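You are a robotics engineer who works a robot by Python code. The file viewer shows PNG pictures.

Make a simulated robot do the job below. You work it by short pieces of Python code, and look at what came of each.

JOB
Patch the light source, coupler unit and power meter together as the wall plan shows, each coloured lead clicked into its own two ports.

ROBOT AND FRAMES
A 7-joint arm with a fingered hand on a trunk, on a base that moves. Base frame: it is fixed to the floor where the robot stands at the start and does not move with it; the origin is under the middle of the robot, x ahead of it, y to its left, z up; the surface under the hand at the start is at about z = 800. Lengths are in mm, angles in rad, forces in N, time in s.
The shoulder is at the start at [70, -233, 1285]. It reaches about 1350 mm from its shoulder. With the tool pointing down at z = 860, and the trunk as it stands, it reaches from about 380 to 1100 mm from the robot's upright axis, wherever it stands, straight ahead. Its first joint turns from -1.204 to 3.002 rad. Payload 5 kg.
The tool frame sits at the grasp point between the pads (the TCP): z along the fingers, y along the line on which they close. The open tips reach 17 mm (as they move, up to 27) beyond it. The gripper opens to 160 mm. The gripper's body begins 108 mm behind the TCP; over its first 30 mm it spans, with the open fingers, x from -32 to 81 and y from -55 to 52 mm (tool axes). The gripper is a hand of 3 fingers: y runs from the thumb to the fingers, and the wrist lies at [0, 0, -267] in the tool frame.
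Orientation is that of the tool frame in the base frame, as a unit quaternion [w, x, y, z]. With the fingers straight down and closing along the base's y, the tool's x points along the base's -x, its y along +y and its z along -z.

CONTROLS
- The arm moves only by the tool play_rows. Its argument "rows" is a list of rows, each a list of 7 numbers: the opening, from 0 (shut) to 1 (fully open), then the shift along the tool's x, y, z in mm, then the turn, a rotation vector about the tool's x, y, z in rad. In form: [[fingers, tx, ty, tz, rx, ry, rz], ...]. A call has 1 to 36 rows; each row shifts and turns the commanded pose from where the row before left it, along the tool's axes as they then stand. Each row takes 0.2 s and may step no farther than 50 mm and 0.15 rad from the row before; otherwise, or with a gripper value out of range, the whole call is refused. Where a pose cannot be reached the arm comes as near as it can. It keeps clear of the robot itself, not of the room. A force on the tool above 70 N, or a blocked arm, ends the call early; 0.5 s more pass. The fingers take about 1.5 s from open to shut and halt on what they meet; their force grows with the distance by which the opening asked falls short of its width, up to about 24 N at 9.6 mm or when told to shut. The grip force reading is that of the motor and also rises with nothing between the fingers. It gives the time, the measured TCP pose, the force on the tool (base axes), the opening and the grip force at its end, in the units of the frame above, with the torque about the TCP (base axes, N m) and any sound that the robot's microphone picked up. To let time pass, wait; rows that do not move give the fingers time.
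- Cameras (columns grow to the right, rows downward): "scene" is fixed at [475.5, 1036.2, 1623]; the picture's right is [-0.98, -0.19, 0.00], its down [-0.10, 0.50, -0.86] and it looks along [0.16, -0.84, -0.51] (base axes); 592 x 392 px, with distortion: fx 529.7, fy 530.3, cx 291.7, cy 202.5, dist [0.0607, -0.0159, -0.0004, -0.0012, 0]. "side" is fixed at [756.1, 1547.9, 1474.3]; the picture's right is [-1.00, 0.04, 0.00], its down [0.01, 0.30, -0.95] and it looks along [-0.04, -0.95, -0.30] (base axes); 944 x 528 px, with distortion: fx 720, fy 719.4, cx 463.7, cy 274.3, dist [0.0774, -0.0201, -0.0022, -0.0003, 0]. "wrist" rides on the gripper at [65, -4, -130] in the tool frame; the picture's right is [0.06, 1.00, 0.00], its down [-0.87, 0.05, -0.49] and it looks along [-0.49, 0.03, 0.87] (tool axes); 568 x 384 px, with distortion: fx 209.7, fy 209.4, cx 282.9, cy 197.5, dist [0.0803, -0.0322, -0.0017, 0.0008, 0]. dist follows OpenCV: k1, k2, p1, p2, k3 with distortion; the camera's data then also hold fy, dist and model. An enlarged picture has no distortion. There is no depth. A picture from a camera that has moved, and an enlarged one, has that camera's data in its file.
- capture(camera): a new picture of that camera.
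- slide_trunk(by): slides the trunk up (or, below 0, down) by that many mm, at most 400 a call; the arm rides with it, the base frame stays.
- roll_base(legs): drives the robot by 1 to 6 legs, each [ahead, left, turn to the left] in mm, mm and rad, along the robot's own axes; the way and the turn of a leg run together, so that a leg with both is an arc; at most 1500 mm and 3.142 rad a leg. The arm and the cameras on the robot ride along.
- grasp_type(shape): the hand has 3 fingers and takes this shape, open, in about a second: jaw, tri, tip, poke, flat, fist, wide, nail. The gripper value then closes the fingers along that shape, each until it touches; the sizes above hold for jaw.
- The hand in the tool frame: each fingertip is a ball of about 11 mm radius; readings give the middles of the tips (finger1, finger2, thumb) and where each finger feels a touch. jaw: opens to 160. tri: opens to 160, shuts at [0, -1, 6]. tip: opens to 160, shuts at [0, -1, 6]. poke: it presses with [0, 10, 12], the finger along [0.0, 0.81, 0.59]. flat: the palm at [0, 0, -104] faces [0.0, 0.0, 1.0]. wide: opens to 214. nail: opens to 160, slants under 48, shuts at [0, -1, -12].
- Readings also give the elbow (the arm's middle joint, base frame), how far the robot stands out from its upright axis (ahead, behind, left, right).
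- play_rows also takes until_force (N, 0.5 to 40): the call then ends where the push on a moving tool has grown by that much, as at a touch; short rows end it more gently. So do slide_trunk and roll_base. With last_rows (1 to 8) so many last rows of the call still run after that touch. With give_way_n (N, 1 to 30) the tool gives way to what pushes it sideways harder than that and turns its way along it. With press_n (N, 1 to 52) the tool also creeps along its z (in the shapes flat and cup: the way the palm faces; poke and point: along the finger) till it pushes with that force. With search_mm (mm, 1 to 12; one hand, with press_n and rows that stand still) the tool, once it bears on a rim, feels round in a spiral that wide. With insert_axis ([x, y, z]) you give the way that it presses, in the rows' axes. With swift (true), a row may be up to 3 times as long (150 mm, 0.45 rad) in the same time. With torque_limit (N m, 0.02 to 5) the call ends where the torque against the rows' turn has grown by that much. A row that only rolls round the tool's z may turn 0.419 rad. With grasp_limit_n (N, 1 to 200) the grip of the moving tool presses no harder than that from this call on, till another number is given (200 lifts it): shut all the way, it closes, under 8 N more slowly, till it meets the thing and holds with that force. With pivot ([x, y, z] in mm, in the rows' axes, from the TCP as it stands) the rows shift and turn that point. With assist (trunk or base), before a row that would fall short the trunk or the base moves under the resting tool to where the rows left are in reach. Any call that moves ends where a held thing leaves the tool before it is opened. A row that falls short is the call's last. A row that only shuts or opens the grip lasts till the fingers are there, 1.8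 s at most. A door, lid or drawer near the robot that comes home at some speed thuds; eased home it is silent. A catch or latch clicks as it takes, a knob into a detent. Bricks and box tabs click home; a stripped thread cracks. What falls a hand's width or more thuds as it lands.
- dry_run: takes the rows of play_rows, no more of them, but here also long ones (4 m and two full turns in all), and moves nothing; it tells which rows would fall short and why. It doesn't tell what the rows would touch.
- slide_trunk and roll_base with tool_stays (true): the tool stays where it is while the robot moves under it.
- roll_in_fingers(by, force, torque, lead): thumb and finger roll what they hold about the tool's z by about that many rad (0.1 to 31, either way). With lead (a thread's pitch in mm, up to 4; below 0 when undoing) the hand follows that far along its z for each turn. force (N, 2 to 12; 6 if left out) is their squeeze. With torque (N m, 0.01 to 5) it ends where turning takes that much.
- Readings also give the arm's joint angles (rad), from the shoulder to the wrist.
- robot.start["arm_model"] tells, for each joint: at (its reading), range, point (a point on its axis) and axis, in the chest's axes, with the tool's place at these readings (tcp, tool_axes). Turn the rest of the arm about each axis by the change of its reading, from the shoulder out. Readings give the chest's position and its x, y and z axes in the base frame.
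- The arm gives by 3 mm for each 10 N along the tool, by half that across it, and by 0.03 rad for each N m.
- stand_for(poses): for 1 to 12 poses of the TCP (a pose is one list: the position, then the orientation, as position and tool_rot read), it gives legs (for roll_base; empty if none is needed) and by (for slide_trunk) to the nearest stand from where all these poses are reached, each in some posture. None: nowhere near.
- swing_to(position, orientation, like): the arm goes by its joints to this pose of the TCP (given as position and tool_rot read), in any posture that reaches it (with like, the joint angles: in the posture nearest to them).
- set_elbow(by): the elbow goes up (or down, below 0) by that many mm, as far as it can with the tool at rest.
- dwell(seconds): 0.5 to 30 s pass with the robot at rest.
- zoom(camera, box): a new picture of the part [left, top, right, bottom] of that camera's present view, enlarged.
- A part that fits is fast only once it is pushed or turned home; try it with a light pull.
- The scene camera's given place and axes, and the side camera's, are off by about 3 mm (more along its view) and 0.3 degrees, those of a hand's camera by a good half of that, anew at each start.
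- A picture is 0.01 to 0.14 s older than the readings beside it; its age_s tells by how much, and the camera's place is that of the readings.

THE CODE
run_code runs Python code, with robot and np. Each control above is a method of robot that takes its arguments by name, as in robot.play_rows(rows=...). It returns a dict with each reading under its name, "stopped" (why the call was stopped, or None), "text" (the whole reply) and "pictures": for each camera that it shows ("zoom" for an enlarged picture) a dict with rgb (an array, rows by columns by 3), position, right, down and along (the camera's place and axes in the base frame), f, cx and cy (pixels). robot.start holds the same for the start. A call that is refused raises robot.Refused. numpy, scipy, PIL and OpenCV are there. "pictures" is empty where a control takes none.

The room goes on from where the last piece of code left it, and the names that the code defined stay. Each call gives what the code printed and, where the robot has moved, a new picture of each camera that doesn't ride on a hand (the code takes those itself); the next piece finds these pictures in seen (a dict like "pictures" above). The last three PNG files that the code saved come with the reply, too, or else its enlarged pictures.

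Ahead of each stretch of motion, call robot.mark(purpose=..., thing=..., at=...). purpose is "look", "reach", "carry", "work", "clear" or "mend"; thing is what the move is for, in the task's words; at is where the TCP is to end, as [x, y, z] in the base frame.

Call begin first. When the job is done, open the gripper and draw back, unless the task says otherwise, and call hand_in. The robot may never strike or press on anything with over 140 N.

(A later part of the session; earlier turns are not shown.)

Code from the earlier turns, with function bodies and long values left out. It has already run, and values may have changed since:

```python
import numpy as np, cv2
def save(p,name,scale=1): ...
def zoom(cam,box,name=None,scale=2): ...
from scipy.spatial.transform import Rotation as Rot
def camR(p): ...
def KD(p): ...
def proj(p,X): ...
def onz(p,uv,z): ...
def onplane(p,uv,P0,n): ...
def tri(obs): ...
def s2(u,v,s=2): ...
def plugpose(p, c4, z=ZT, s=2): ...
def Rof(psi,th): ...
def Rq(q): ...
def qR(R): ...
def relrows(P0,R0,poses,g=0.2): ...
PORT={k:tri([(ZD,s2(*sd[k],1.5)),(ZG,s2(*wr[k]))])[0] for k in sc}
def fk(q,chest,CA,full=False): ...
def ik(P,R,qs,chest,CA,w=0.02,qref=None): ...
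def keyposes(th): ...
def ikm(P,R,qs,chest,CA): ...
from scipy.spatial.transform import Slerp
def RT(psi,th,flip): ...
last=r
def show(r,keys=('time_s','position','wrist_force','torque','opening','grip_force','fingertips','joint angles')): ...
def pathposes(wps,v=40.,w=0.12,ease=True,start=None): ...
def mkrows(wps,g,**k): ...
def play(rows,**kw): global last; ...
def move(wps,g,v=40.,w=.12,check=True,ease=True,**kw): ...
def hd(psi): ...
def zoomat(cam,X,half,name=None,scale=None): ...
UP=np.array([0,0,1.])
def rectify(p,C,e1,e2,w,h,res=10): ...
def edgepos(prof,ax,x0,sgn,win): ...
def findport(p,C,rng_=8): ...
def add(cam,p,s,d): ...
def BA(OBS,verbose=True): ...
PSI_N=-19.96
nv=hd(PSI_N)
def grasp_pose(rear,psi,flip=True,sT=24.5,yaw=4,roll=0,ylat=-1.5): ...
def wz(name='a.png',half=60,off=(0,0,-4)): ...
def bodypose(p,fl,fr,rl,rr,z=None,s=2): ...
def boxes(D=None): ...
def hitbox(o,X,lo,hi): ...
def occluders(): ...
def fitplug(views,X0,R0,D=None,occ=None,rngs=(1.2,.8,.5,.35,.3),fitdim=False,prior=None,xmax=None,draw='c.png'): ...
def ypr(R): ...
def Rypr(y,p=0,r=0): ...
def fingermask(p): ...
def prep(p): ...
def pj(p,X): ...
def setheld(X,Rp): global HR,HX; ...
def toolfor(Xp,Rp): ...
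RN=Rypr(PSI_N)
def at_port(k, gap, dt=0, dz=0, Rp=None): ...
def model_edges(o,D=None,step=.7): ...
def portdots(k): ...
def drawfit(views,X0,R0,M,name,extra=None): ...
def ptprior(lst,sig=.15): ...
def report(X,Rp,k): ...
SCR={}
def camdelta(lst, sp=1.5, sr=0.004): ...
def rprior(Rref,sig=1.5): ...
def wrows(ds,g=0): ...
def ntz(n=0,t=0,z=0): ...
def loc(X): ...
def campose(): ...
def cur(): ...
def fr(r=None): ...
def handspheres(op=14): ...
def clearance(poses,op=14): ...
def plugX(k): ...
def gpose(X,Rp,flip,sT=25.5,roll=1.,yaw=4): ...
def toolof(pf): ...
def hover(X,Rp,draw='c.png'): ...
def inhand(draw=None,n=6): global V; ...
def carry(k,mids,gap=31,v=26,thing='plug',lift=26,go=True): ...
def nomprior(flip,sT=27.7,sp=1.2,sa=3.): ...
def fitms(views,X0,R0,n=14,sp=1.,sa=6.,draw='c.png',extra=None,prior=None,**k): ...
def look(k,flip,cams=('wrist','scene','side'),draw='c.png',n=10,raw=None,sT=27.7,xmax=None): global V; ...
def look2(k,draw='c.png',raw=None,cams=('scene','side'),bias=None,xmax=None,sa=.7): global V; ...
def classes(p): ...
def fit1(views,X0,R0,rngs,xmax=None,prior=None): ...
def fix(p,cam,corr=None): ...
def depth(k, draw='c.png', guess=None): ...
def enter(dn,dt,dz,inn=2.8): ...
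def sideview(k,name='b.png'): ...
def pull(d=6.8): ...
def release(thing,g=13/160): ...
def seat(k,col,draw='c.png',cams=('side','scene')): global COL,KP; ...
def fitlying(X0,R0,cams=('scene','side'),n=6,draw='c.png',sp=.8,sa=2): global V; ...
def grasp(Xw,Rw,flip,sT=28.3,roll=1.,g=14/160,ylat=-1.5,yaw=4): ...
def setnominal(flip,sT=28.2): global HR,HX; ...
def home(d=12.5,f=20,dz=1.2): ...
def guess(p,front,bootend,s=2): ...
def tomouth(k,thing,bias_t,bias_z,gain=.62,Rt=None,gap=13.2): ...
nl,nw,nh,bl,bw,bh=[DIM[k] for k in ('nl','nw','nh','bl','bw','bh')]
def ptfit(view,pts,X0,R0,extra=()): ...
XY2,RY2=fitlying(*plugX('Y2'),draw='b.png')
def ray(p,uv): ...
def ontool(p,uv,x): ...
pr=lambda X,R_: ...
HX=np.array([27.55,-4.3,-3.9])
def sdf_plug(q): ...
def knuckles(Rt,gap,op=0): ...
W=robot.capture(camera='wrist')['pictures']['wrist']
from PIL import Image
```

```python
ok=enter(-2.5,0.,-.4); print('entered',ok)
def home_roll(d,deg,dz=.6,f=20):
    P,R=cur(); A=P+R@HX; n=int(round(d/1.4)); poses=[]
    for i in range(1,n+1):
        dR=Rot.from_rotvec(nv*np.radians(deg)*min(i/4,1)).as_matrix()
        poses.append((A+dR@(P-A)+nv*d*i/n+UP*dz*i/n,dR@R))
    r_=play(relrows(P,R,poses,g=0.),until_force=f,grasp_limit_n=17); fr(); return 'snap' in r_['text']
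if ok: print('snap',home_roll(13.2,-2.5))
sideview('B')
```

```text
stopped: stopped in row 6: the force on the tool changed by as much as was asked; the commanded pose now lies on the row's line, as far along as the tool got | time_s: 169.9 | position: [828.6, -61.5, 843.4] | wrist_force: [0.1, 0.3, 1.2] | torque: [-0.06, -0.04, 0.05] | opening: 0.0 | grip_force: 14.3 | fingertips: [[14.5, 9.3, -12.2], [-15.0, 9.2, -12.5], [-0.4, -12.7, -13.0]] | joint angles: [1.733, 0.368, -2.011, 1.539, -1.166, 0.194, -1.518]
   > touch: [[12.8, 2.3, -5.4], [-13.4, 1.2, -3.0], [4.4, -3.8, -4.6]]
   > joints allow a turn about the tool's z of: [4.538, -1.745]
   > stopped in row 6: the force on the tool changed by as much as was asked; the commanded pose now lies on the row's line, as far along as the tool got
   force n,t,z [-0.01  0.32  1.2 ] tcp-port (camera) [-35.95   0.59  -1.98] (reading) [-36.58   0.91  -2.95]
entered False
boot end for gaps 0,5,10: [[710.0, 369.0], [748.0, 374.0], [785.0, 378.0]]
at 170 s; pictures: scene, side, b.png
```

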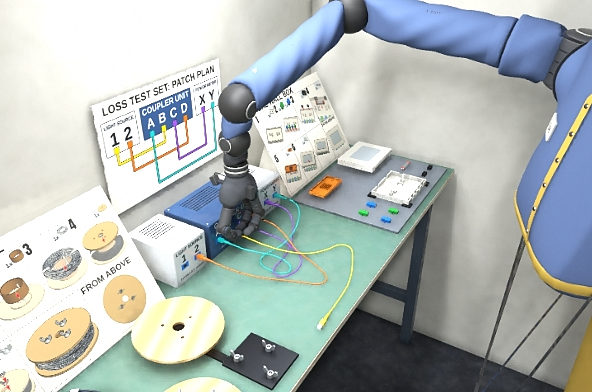

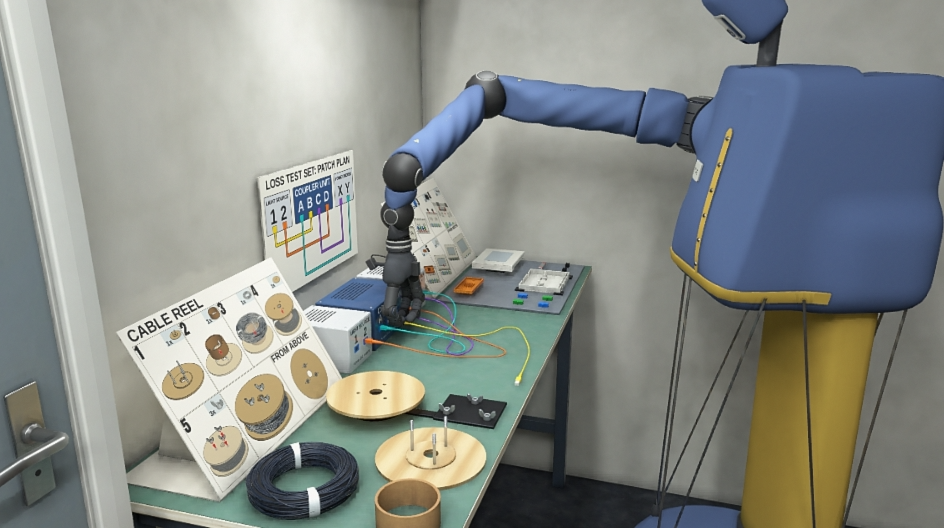

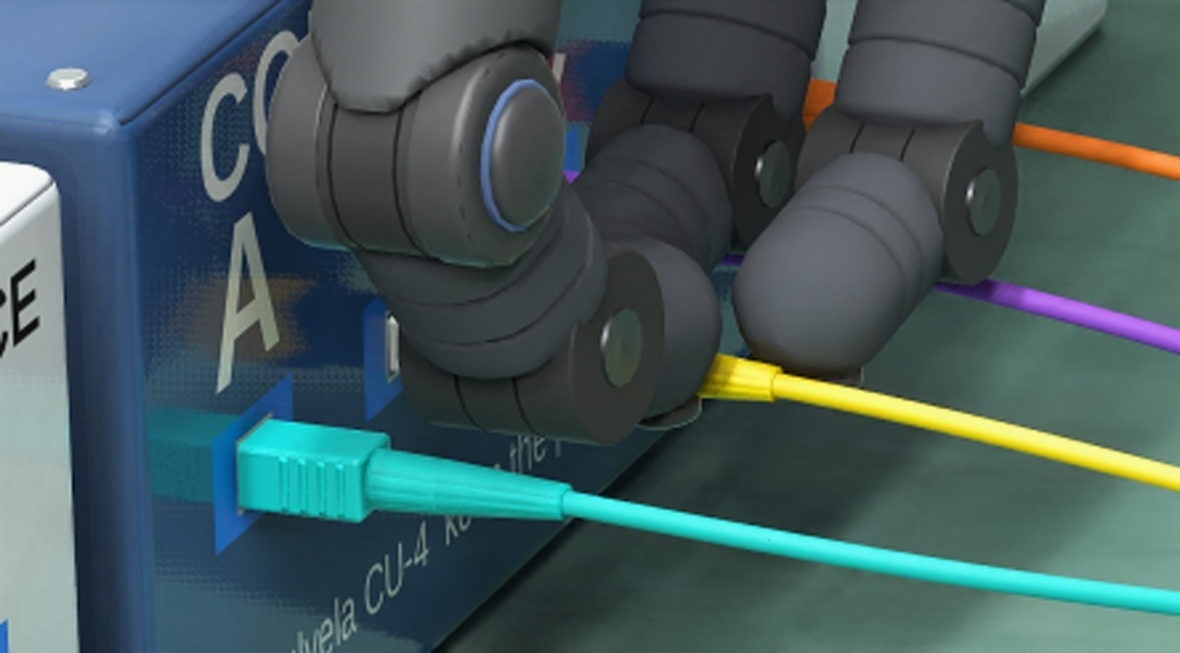

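```python
Xf,Rf=look2('B',bias=ntz(-1,-1.4,-.5),sa=1.5)
tip=loc(Xf+Rf[:,0]*nl)
if tip[0]>.8 and abs(tip[1])<.9 and abs(tip[2])<.9:
    print('snap',home_roll(14.2,-2.5,dz=.3)); sideview('B')
```

```text
by the arm: tip-port n,t,z [1.87 0.56 0.38] angles [-0.32 -0.16 -1.88]
   37 [854.18 -71.27 846.58] [-20.1    1.33  -2.94] [30, 28]
   36 [854.13 -71.12 846.73] [-19.86   1.58  -2.9 ] [30, 27]
   26 [853.99 -70.58 847.17] [-21.75  -0.05  -2.91] [29, 13]
tip-port n,t,z [1.65 0.43 0.48] angles [-0.14  1.33 -2.94]
stopped: None | time_s: 172.2 | position: [839.5, -65.4, 843.3] | wrist_force: [-10.5, 4.9, 4.1] | torque: [-0.19, -0.03, 0.0] | opening: 0.0 | grip_force: 17.3 | fingertips: [[15.4, 9.4, -10.8], [-15.0, 9.2, -12.5], [-0.4, -12.7, -13.0]] | joint angles: [1.738, 0.332, -2.03, 1.482, -1.201, 0.22, -1.546]
   > touch: [[12.3, 2.4, -6.1], [-14.3, 1.3, -2.5], [3.9, -4.7, -4.0]]
   > joints allow a turn about the tool's z of: [4.538, -1.571]
   > heard: snap
   force n,t,z [-11.54   1.02   4.1 ] tcp-port (camera) [-26.65   1.15  -1.77] (reading) [-25.01   0.96  -3.05]
snap True
boot end for gaps 0,5,10: [[710.0, 369.0], [748.0, 374.0], [785.0, 378.0]]
at 172 s; pictures: scene, side, c.png, b.png
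```

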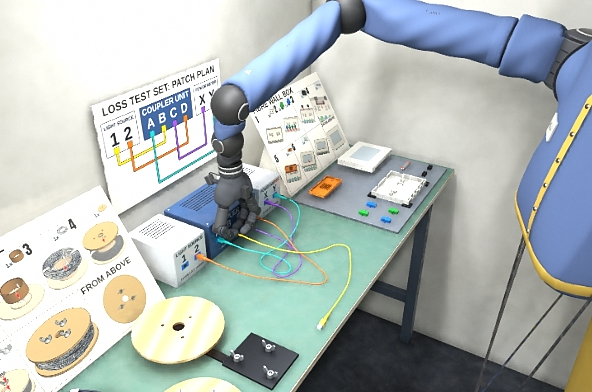

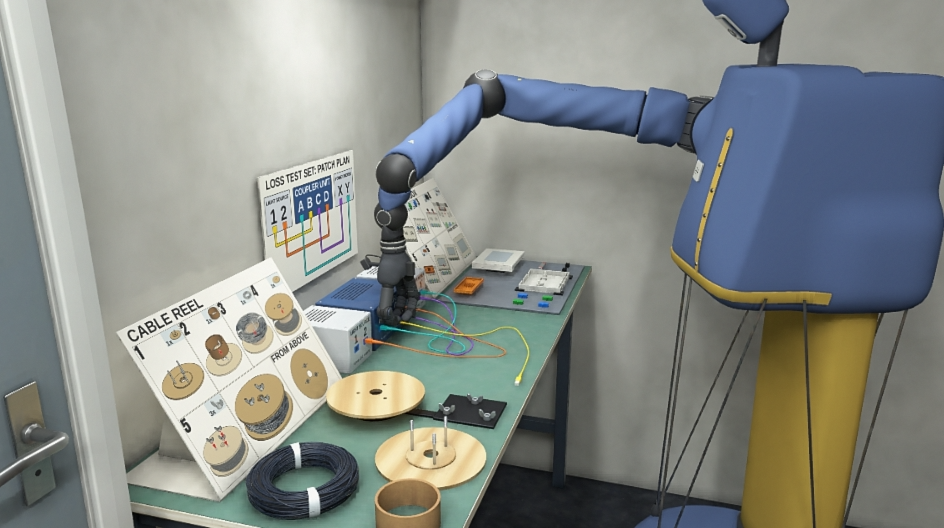

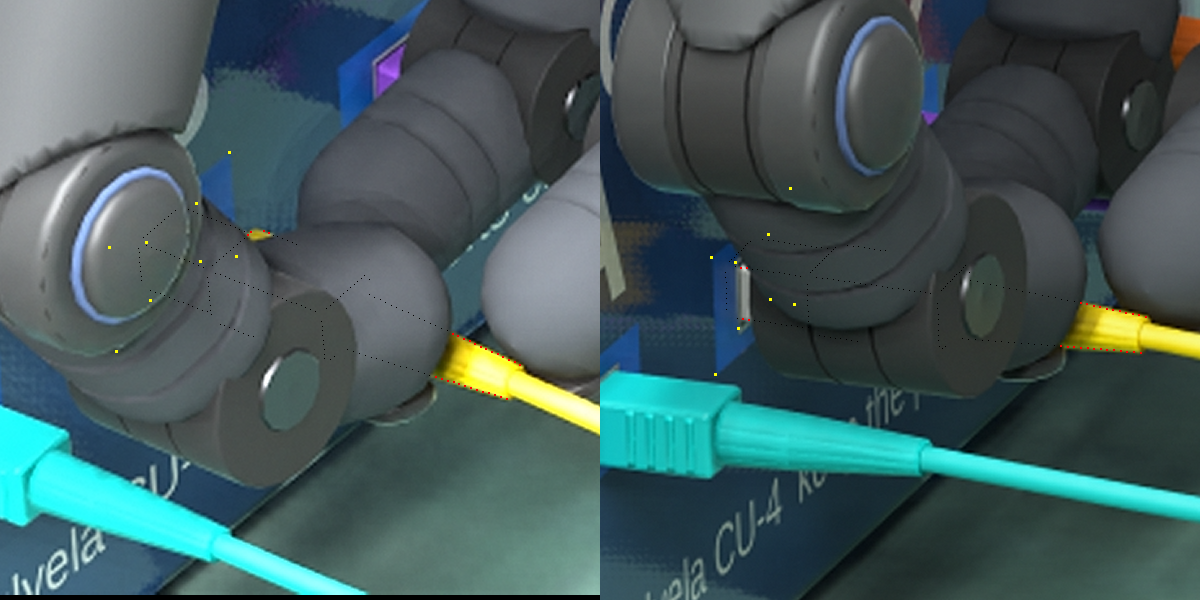

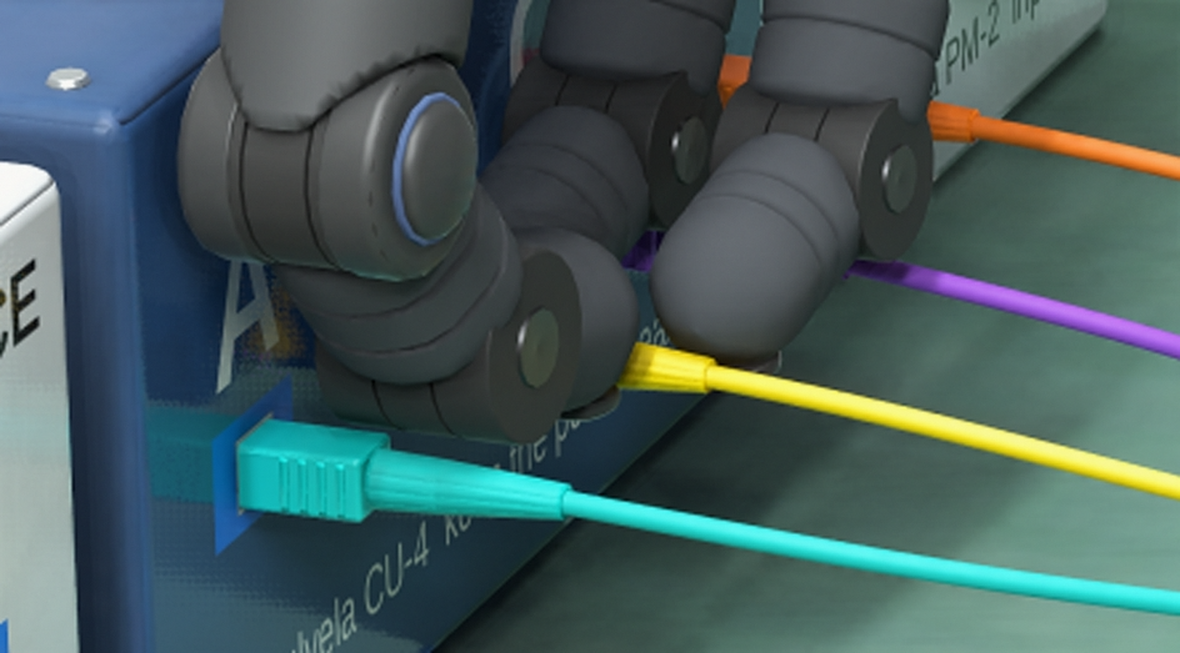

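```python
play(wrows([ntz(.7,0,.2),ntz(.5,0,.1)]),until_force=8); fr(); sideview('B','a.png')
F=-np.array(last['wrist_force'])@nv; f=pull(.37*(F+6.5)); print('pull force',f); sideview('B','b.png')
```

```text
stopped: None | time_s: 172.8 | position: [839.8, -65.4, 843.4] | wrist_force: [-13.6, 4.7, 2.6] | torque: [-0.12, -0.03, 0.0] | opening: 0.0 | grip_force: 17.0 | fingertips: [[15.4, 9.4, -10.8], [-15.0, 9.2, -12.5], [-0.4, -12.7, -13.0]] | joint angles: [1.737, 0.33, -2.03, 1.48, -1.201, 0.222, -1.548]
   > touch: [[11.6, 2.3, -6.1], [-12.5, 1.3, -3.3], [4.5, -5.1, -4.9]]
   > joints allow a turn about the tool's z of: [4.538, -1.571]
   force n,t,z [-14.39  -0.22   2.6 ] tcp-port (camera) [-26.36   1.28  -1.8 ] (reading) [-24.72   1.06  -2.95]
boot end for gaps 0,5,10: [[710.0, 369.0], [748.0, 374.0], [785.0, 378.0]]
stopped: None | time_s: 174.1 | position: [839.3, -65.7, 843.5] | wrist_force: [7.9, -0.5, 2.0] | torque: [-0.05, 0.08, 0.09] | opening: 0.0 | grip_force: 17.9 | fingertips: [[15.1, 10.3, -11.5], [-15.0, 9.2, -12.5], [-0.4, -12.7, -13.0]] | joint angles: [1.74, 0.335, -2.026, 1.492, -1.201, 0.215, -1.539]
   > mean force: [7.47, -0.76, 1.52]
   > touch: [[12.4, 2.3, -5.4], [-13.8, 1.5, -2.8], [4.1, -5.0, -4.0]]
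   > joints allow a turn about the tool's z of: [4.538, -1.745]
   force n,t,z [7.6  2.23 2.  ] tcp-port (camera) [-25.95  -0.11  -2.39] (reading) [-25.09   0.61  -2.85]
pull force 7.59613823371219
boot end for gaps 0,5,10: [[710.0, 369.0], [748.0, 374.0], [785.0, 378.0]]
at 174 s; pictures: scene, side, a.png, b.png
```

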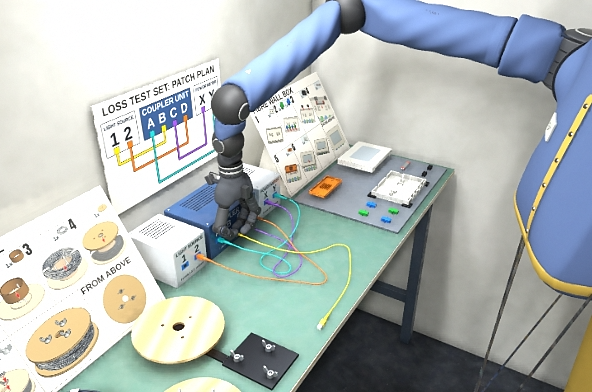

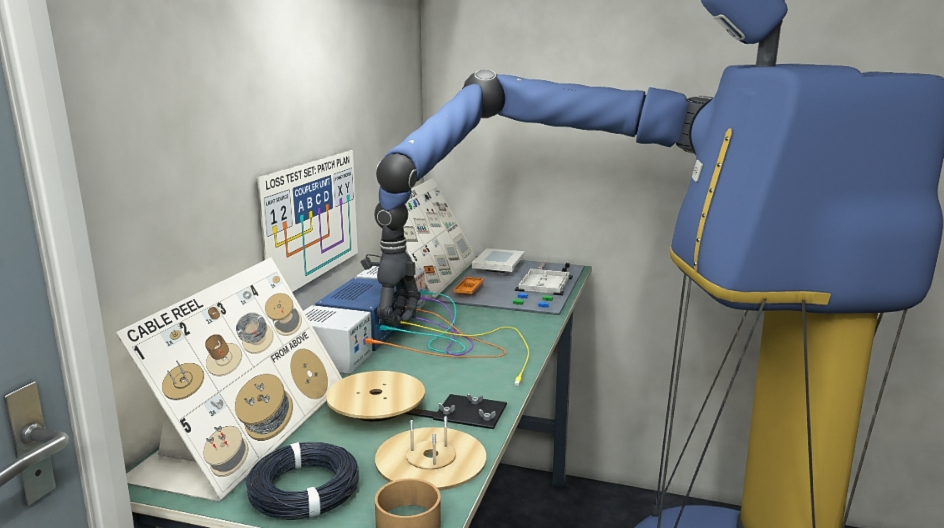

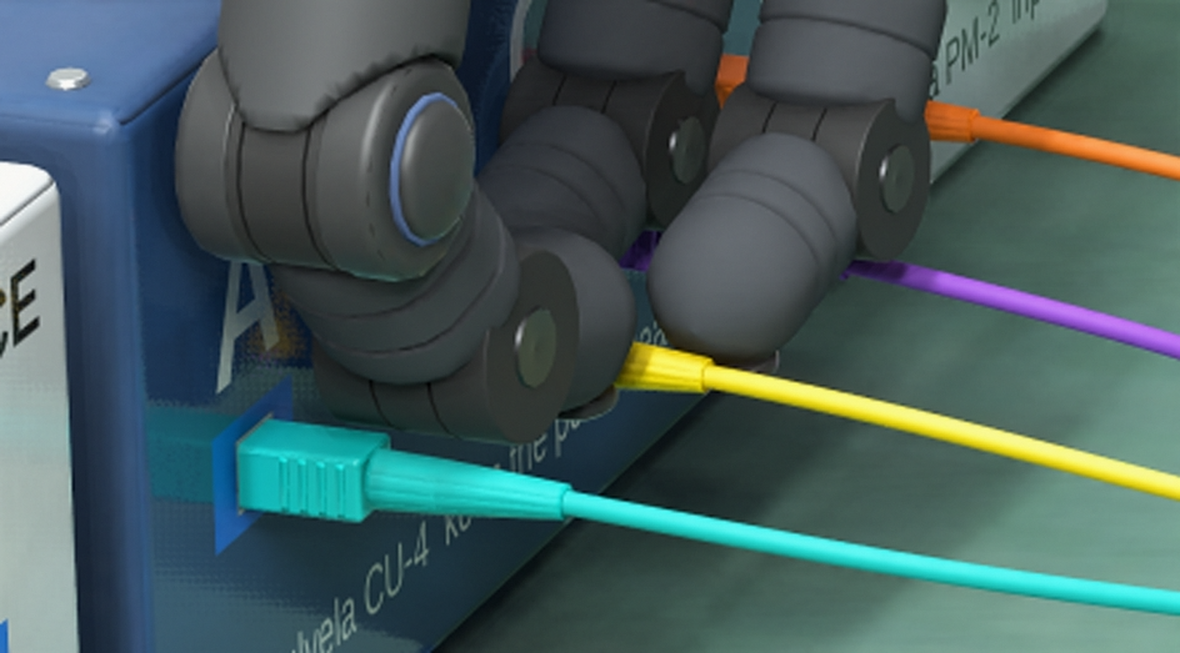

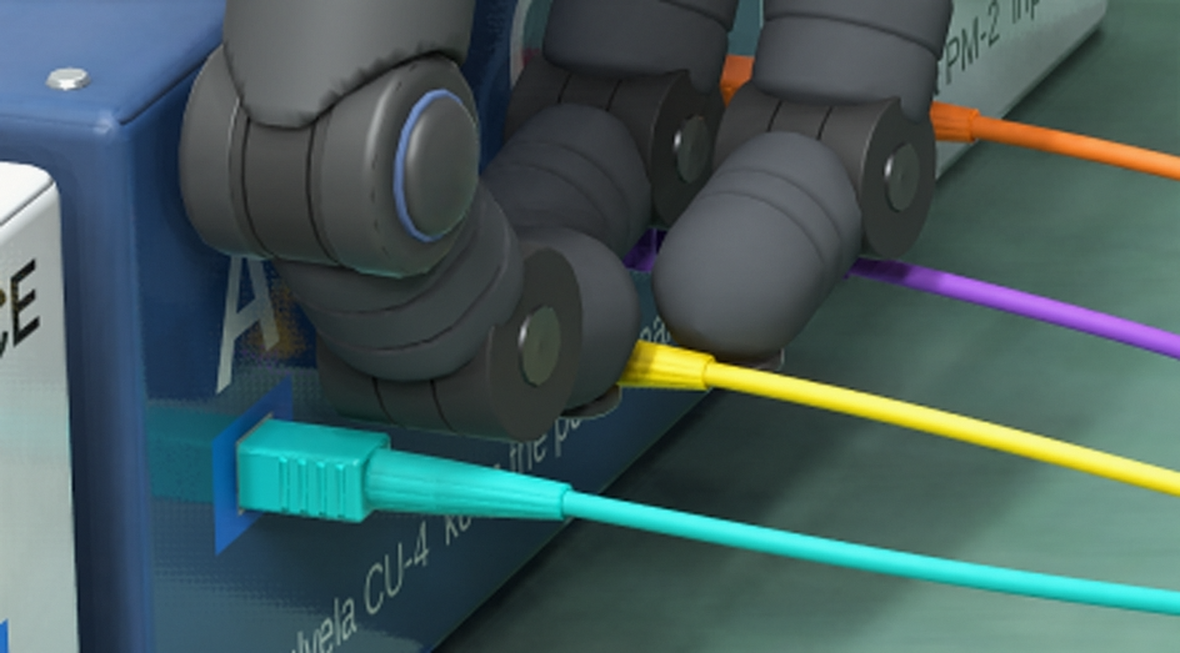

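```python
P,R=cur(); robot.mark(purpose='clear',thing='yellow lead plug',at=list(map(float,P+ntz(-18,0,45))))
play(wrows([ntz(1.4,0,.3)],0.)+wrows([ntz(0,.6,.6),ntz(0,.4,.6),ntz(-.8,0,.8),ntz(-1.5,0,1.5)],8/160)+wrows([ntz(-2,0,3),ntz(-2,0,8),ntz(-5,0,15),ntz(-8,0,15)],14/160)); fr()
seat('B','yellow',draw='a.png'); seat('C','violet',draw='b.png'); seat('A','teal',draw='c.png')
```

```text
stopped: None | time_s: 177.0 | position: [820.3, -58.2, 888.9] | wrist_force: [0.0, -0.2, -0.6] | torque: [0.0, 0.01, 0.0] | opening: 12.6 | grip_force: 0.0 | fingertips: [[14.9, 16.7, -11.4], [-15.2, 16.8, -11.0], [-0.2, -19.1, -12.8]] | joint angles: [1.785, 0.353, -1.991, 1.56, -1.241, 0.232, -1.496]
   > joints allow a turn about the tool's z of: [4.538, -1.745]
   force n,t,z [ 0.07 -0.19 -0.6 ] tcp-port (camera) [-48.     1.72  41.58] (reading) [-45.51   1.17  42.55]
   137 [862.8  -74.99 846.31] [-20.06   0.66  -5.51] [136, 132]
   134 [862.8  -74.95 846.34] [-20.05   0.66  -5.62] [136, 130]
   133 [862.79 -74.93 846.34] [-19.94   0.72  -5.1 ] [134, 133]
B body front n,t,z [ 0.17 -0.09 -0.03] angles [-0.1   0.66 -5.51]
   95 [ 846.85 -118.16  846.15] [-19.37   2.57  -2.29] [129, 86]
   94 [ 846.91 -118.19  846.13] [-19.47   2.44  -2.49] [126, 85]
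   93 [ 846.86 -118.21  846.13] [-19.64   2.35  -2.52] [127, 84]
C body front n,t,z [-0.07 -0.02 -0.21] angles [ 0.59  2.57 -2.29]
   143 [878.45 -31.48 846.49] [-20.2    0.17  -3.18] [130, 132]
   143 [878.5  -31.66 846.38] [-20.74  -0.19  -3.07] [134, 130]
   141 [878.5  -31.67 846.37] [-20.76  -0.22  -3.14] [134, 130]
A body front n,t,z [0.02 0.09 0.13] angles [-0.24  0.17 -3.18]
at 177 s; pictures: scene, side, a.png, b.png, c.png
```

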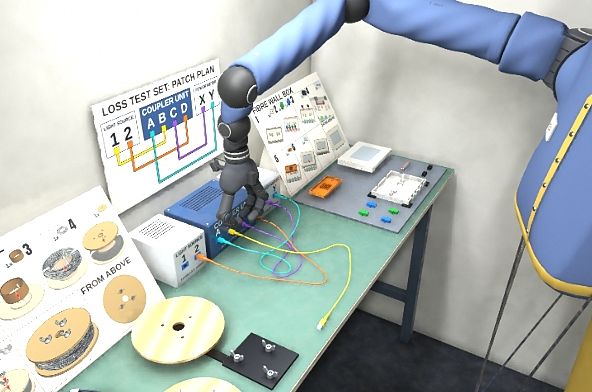

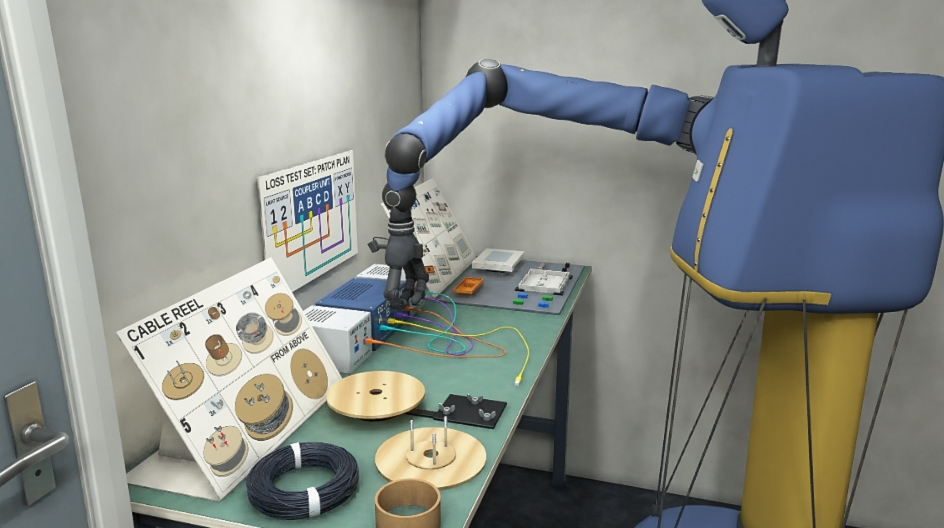

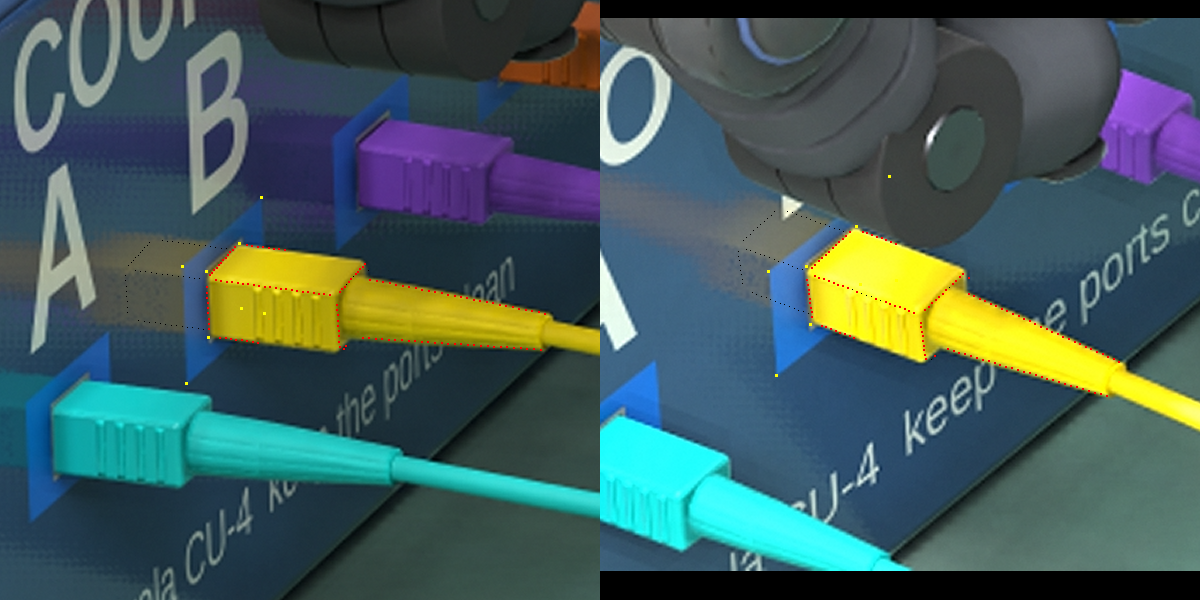

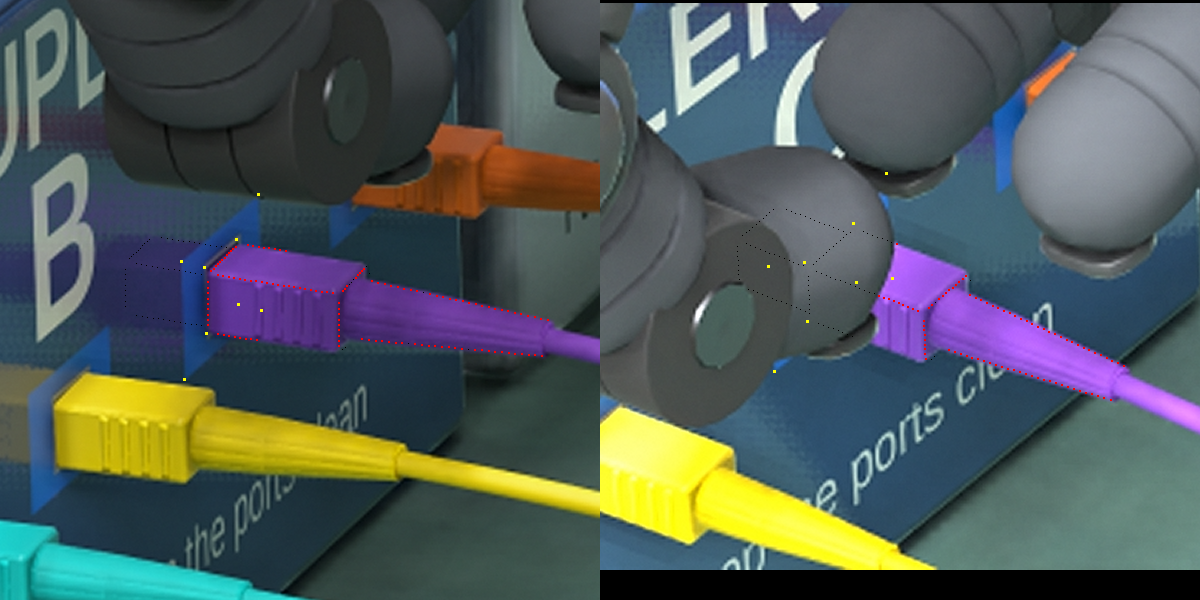

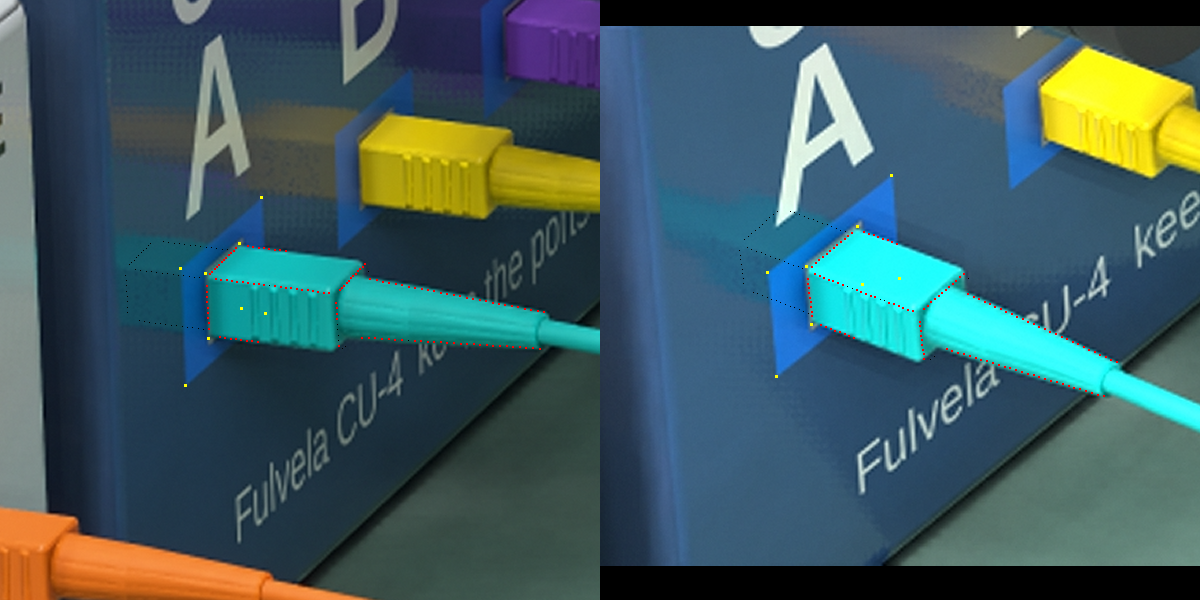

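```python
COL='yellow'; KP='1'
zoomat('scene',np.array([700,40,800.]),110,'a.png')
X,R=fitlying(XY2,RY2); print(X,ypr(R))
Pg,Rg=gpose(X,R,False,sT=25.7,roll=.5); Pg[2]=800
P,Rc=cur(); sl=Slerp([0,1],Rot.from_matrix([Rc,Rg])); print('turn',np.degrees(Rot.from_matrix(Rg@Rc.T).as_rotvec()))
wps=[(np.array([755,-8,898.]),sl(.25).as_matrix()),(np.array([610,126,872.]),sl(.88).as_matrix()),(Pg+[0,0,38],Rg),(Pg+[0,0,13],Rg)]
print(clearance(pathposes(wps),14))
d=robot.dry_run(rows=mkrows(wps,14/160)); print(d['text'])
# fingertip balls drawn into the wrist picture: is the camera-based tool frame shifted along x?
import cv2
Wz=fix(zoomat('wrist',P+Rc@np.array([0,0,-12.]),70),'wrist'); im=cv2.resize(Wz['rgb'],None,fx=2,fy=2,interpolation=cv2.INTER_CUBIC).copy()
for c in ([15,17.2,-11.7],[-15,17.2,-11.7],[0,-19.2,-12.9]):
    Xc=P+Rc@np.array(c); v=Xc-Wz['position']; v/=np.linalg.norm(v); a=np.cross(v,[0,0,1.]); a/=np.linalg.norm(a); b=np.cross(v,a)
    for th in np.linspace(0,2*np.pi,60):
        u=proj(Wz,Xc+11*(a*np.cos(th)+b*np.sin(th)))[0]*2+.5; cv2.circle(im,(int(u[0]),int(u[1])),1,(255,0,0),-1)
Image.fromarray(im).save('b.png')
```

```text
208 [579.87 181.19 803.02] [73.13 -0.58 -0.93] [188, 195]
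   207 [579.86 181.19 803.01] [73.14 -0.57 -0.88] [188, 194]
   207 [579.87 181.21 803.03] [73.16 -0.57 -0.95] [183, 195]
[579.87 181.19 803.02] [73.13 -0.58 -0.93]
turn [ -1.27  -2.22 -77.24]
[ 34.  56.  75.  92. 108. 123. 139. 155. 172. 190. 211. 234. 266. 273. 273.]
every row is in reach
fingertips at the last pose, as now bent (base frame): [[554.0, 146.0, 823.0], [561.0, 175.0, 823.0], [592.0, 152.0, 825.0]]
at 177 s; pictures: scene, side, a.png, c.png, b.png
```

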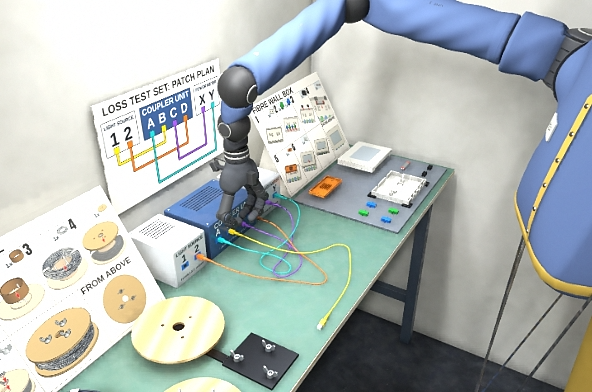

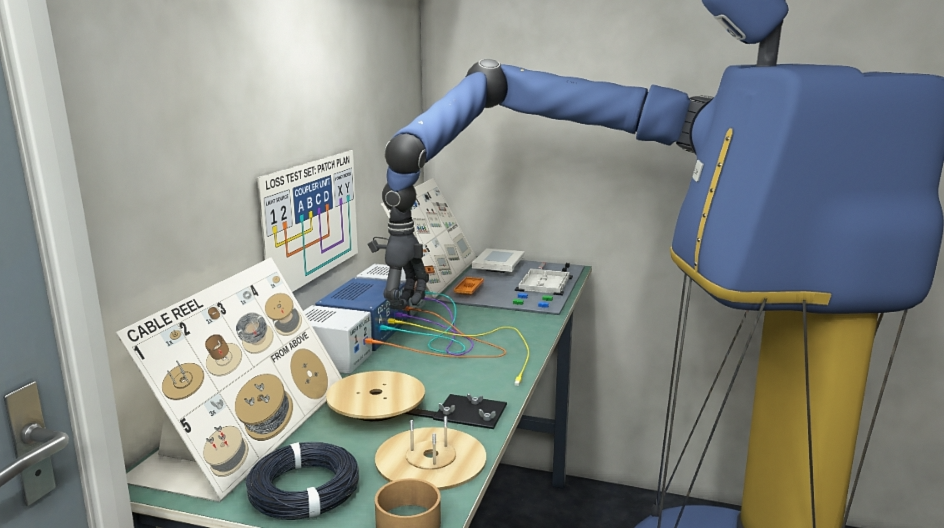

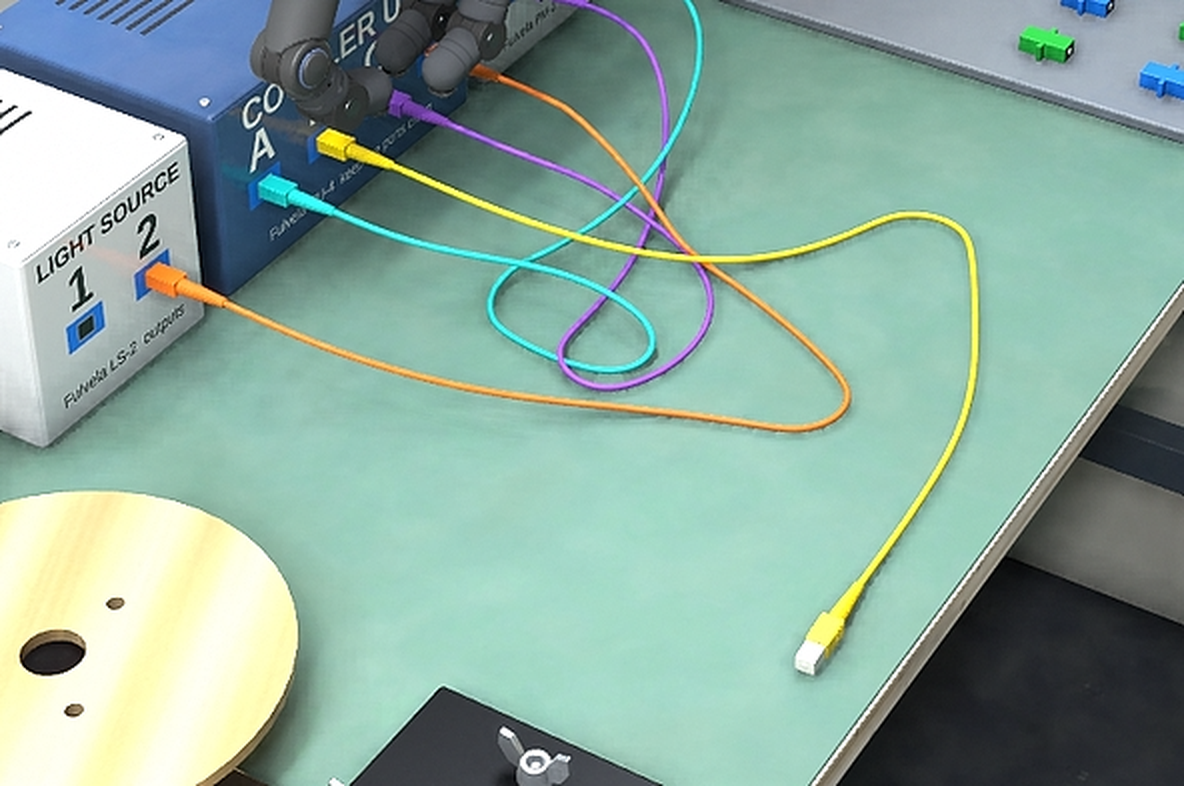

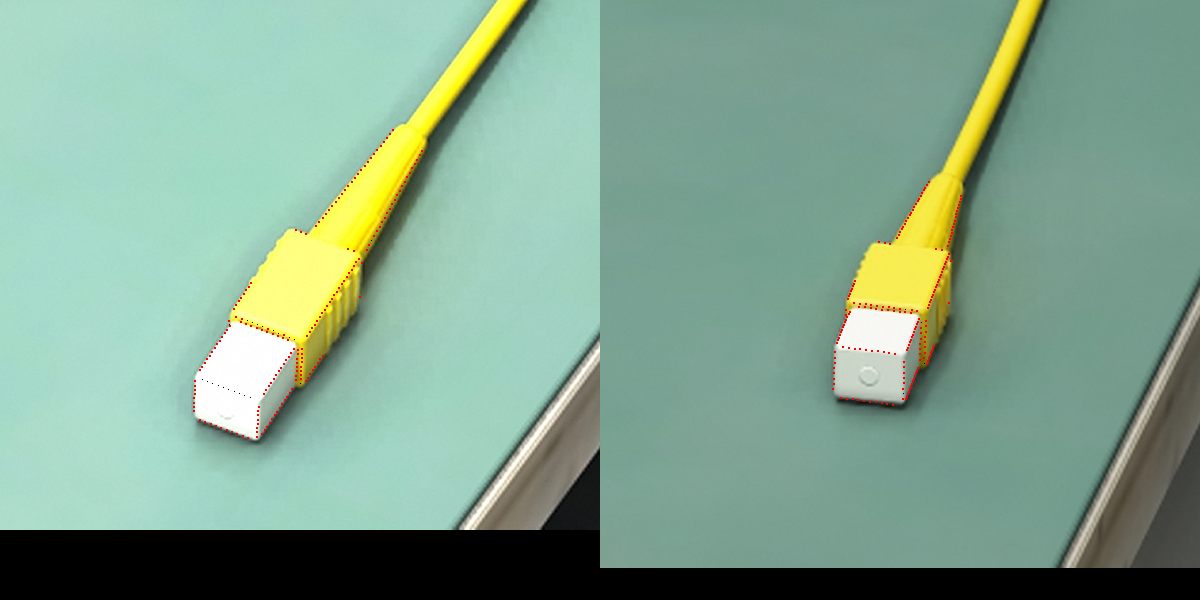

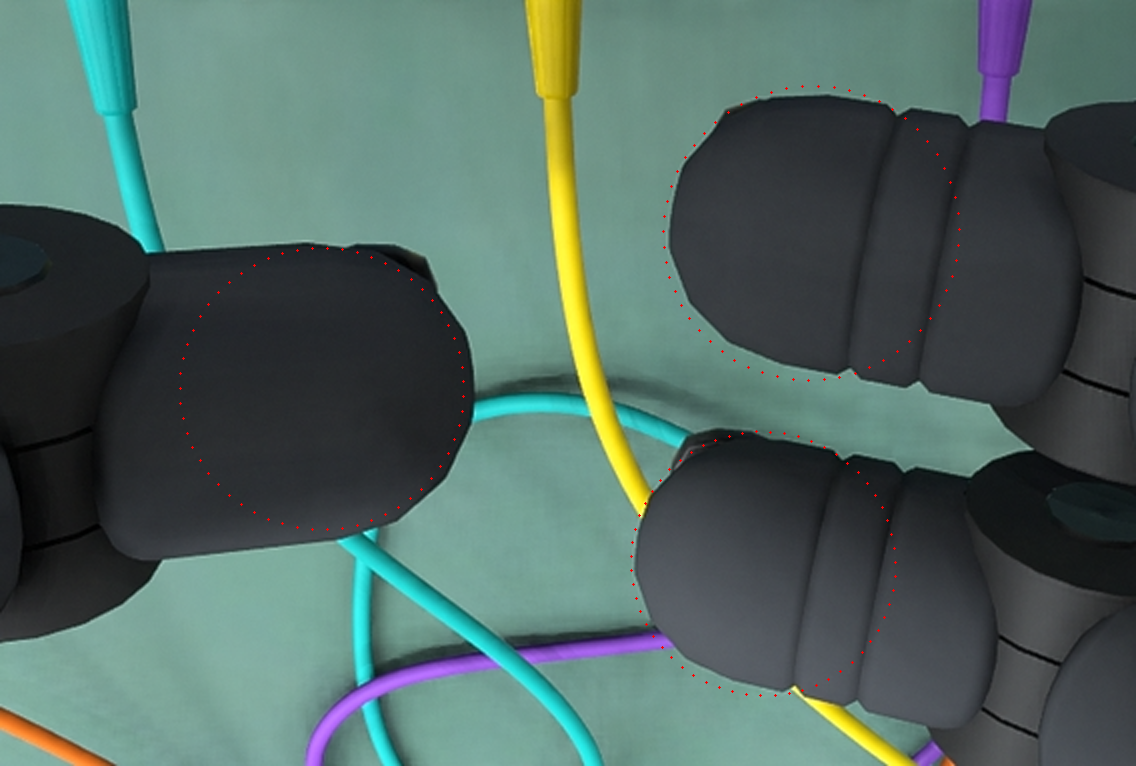

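```python
Pg,Rg=gpose(X,R,False,sT=27.2,roll=.5); Pg[2]=800
sl=Slerp([0,1],Rot.from_matrix([Rc,Rg]))
wps=[(np.array([755,-8,898.]),sl(.25).as_matrix()),(np.array([610,126,872.]),sl(.88).as_matrix()),(Pg+[0,0,38],Rg),(Pg+[0,0,13],Rg)]
robot.mark(purpose='reach',thing='second yellow lead plug',at=list(map(float,Pg)))
move(wps,14/160)
Xw,Rw=hover(X,R); print(Xw-X,ypr(Rw))
zoomat('side',Pg,36,'b.png')
```

```text
stopped: None | time_s: 180.4 | position: [573.5, 154.4, 810.5] | wrist_force: [0.5, -0.4, 0.0] | torque: [-0.04, 0.03, 0.01] | opening: 12.6 | grip_force: 0.0 | fingertips: [[14.9, 16.7, -11.4], [-15.2, 16.8, -11.0], [-0.2, -19.1, -12.8]] | joint angles: [1.698, 0.056, -1.951, 1.909, -1.187, -0.01, 0.49]
   > joints allow a turn about the tool's z of: [2.443, -3.665]
   err [ 1.49 -0.47 -1.91] [-0.1   0.15 -0.43] rows 15
   132 [579.58 180.57 805.68] [73.16 -2.13  1.32] [185]
   109 [579.66 180.74 805.41] [73.06 -1.91 -0.06] [137]
   108 [579.66 180.75 805.39] [73.07 -1.91  0.05] [137]
[-0.29 -0.62  2.66] [73.16 -2.13  1.32]
at 180 s; pictures: scene, side, c.png, b.png
```

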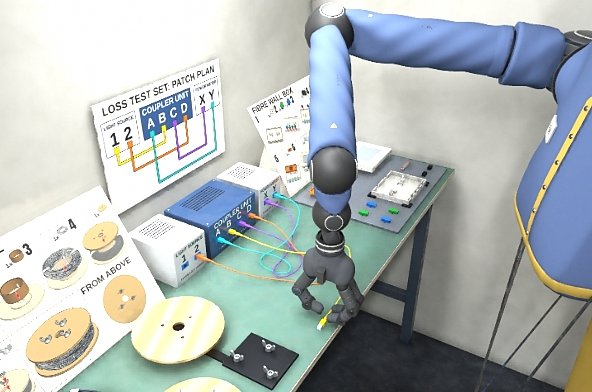

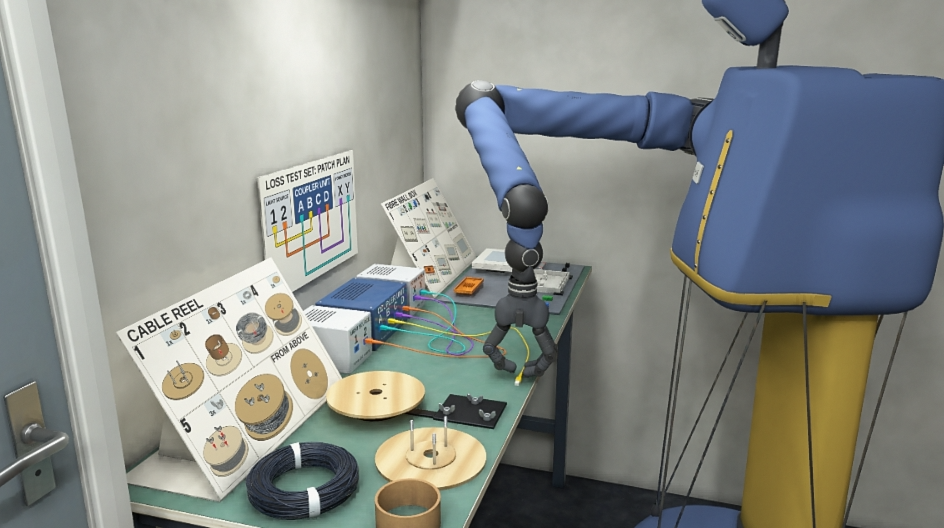

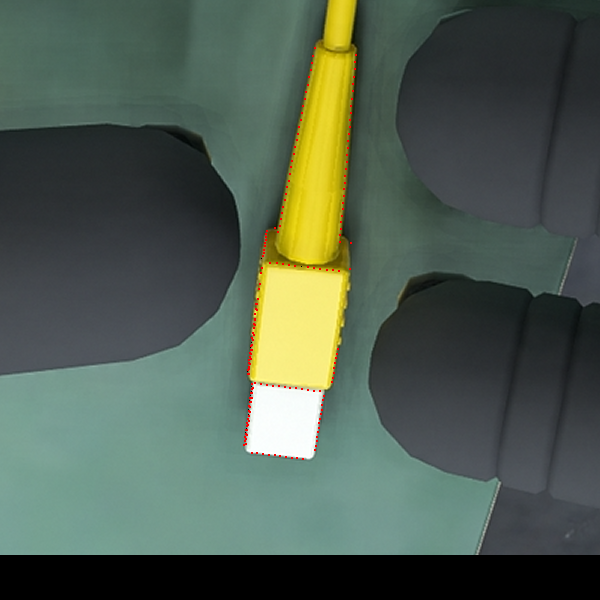

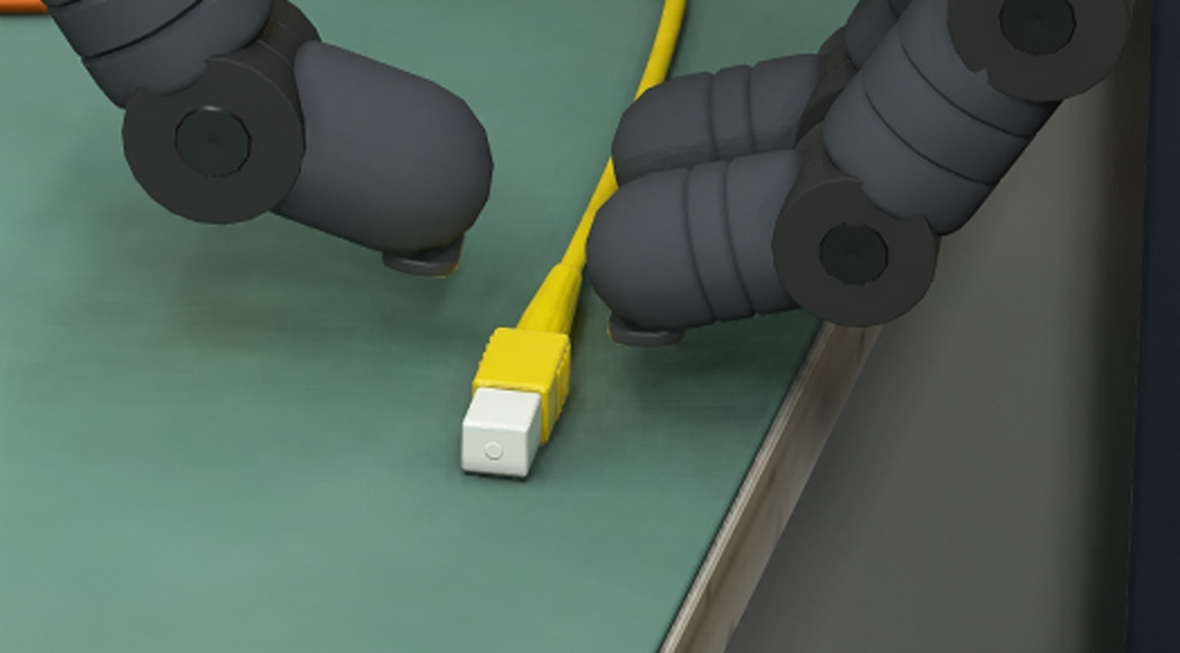

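```python
grasp(np.array([579.72,181.05,804.8]),Rypr(73.15,0,0),False,sT=27.2,roll=.5)
X_,R_=look(None,False,cams=('wrist','side','scene'),sT=27.5)
```

```text
stopped: None | time_s: 181.3 | position: [571.3, 155.6, 803.2] | wrist_force: [-0.4, 0.3, 0.6] | torque: [0.01, -0.02, -0.03] | opening: 12.6 | grip_force: 0.1 | fingertips: [[14.9, 16.7, -11.4], [-15.2, 16.8, -11.0], [-0.2, -19.1, -12.8]] | joint angles: [1.688, 0.054, -1.958, 1.908, -1.182, -0.021, 0.48]
   > joints allow a turn about the tool's z of: [2.443, -3.665]
   err [-0.45  0.17  1.52] [0.03 0.22 0.11] rows 2
stopped: None | time_s: 182.4 | position: [572.4, 155.8, 801.8] | wrist_force: [-0.5, 0.1, -0.5] | torque: [-0.03, 0.02, 0.02] | opening: 12.6 | grip_force: 0.0 | fingertips: [[14.9, 16.7, -11.4], [-15.2, 16.8, -11.0], [-0.2, -19.1, -12.8]] | joint angles: [1.684, 0.052, -1.96, 1.902, -1.18, -0.024, 0.476]
   > mean force: [-0.11, 0.24, 0.24]
   > joints allow a turn about the tool's z of: [2.618, -3.665]
stopped: None | time_s: 183.0 | position: [571.0, 155.5, 799.9] | wrist_force: [0.5, 0.9, -0.2] | torque: [0.0, 0.0, 0.01] | opening: 12.6 | grip_force: 0.0 | fingertips: [[14.9, 16.7, -11.4], [-15.2, 16.8, -11.0], [-0.2, -19.1, -12.8]] | joint angles: [1.682, 0.052, -1.962, 1.904, -1.18, -0.026, 0.478]
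   > mean force: [0.36, 0.26, -0.19]
   > joints allow a turn about the tool's z of: [2.618, -3.665]
   plug in tool before shutting [-25.9   -2.81  -5.48]
stopped: None | time_s: 184.2 | position: [571.1, 155.6, 799.4] | wrist_force: [-0.4, 0.1, 2.9] | torque: [0.02, 0.02, -0.02] | opening: 0.0 | grip_force: 5.1 | fingertips: [[15.0, 11.1, -11.3], [-14.8, 9.6, -10.5], [-0.3, -13.3, -12.6]] | joint angles: [1.681, 0.052, -1.962, 1.902, -1.178, -0.026, 0.476]
   > mean force: [-1.27, -0.38, 2.49]
   > touch: [[13.6, 1.8, -4.0], [-14.1, 2.1, -9.2], [-2.9, -4.0, -4.8]]
   > joints allow a turn about the tool's z of: [2.618, -3.665]
   205 [581.91 180.06 803.43] [68.95  3.51  0.91] [96, 131, 155]
   204 [581.92 180.07 803.44] [68.95  3.52  0.78] [95, 134, 150]
   198 [582.04 182.4  804.87] [70.32  5.36  0.99] [91, 149, 129]
in hand [-25.35  -5.14  -4.55] [-8.32  3.4   1.34]
at 184 s; pictures: scene, side, c.png
```

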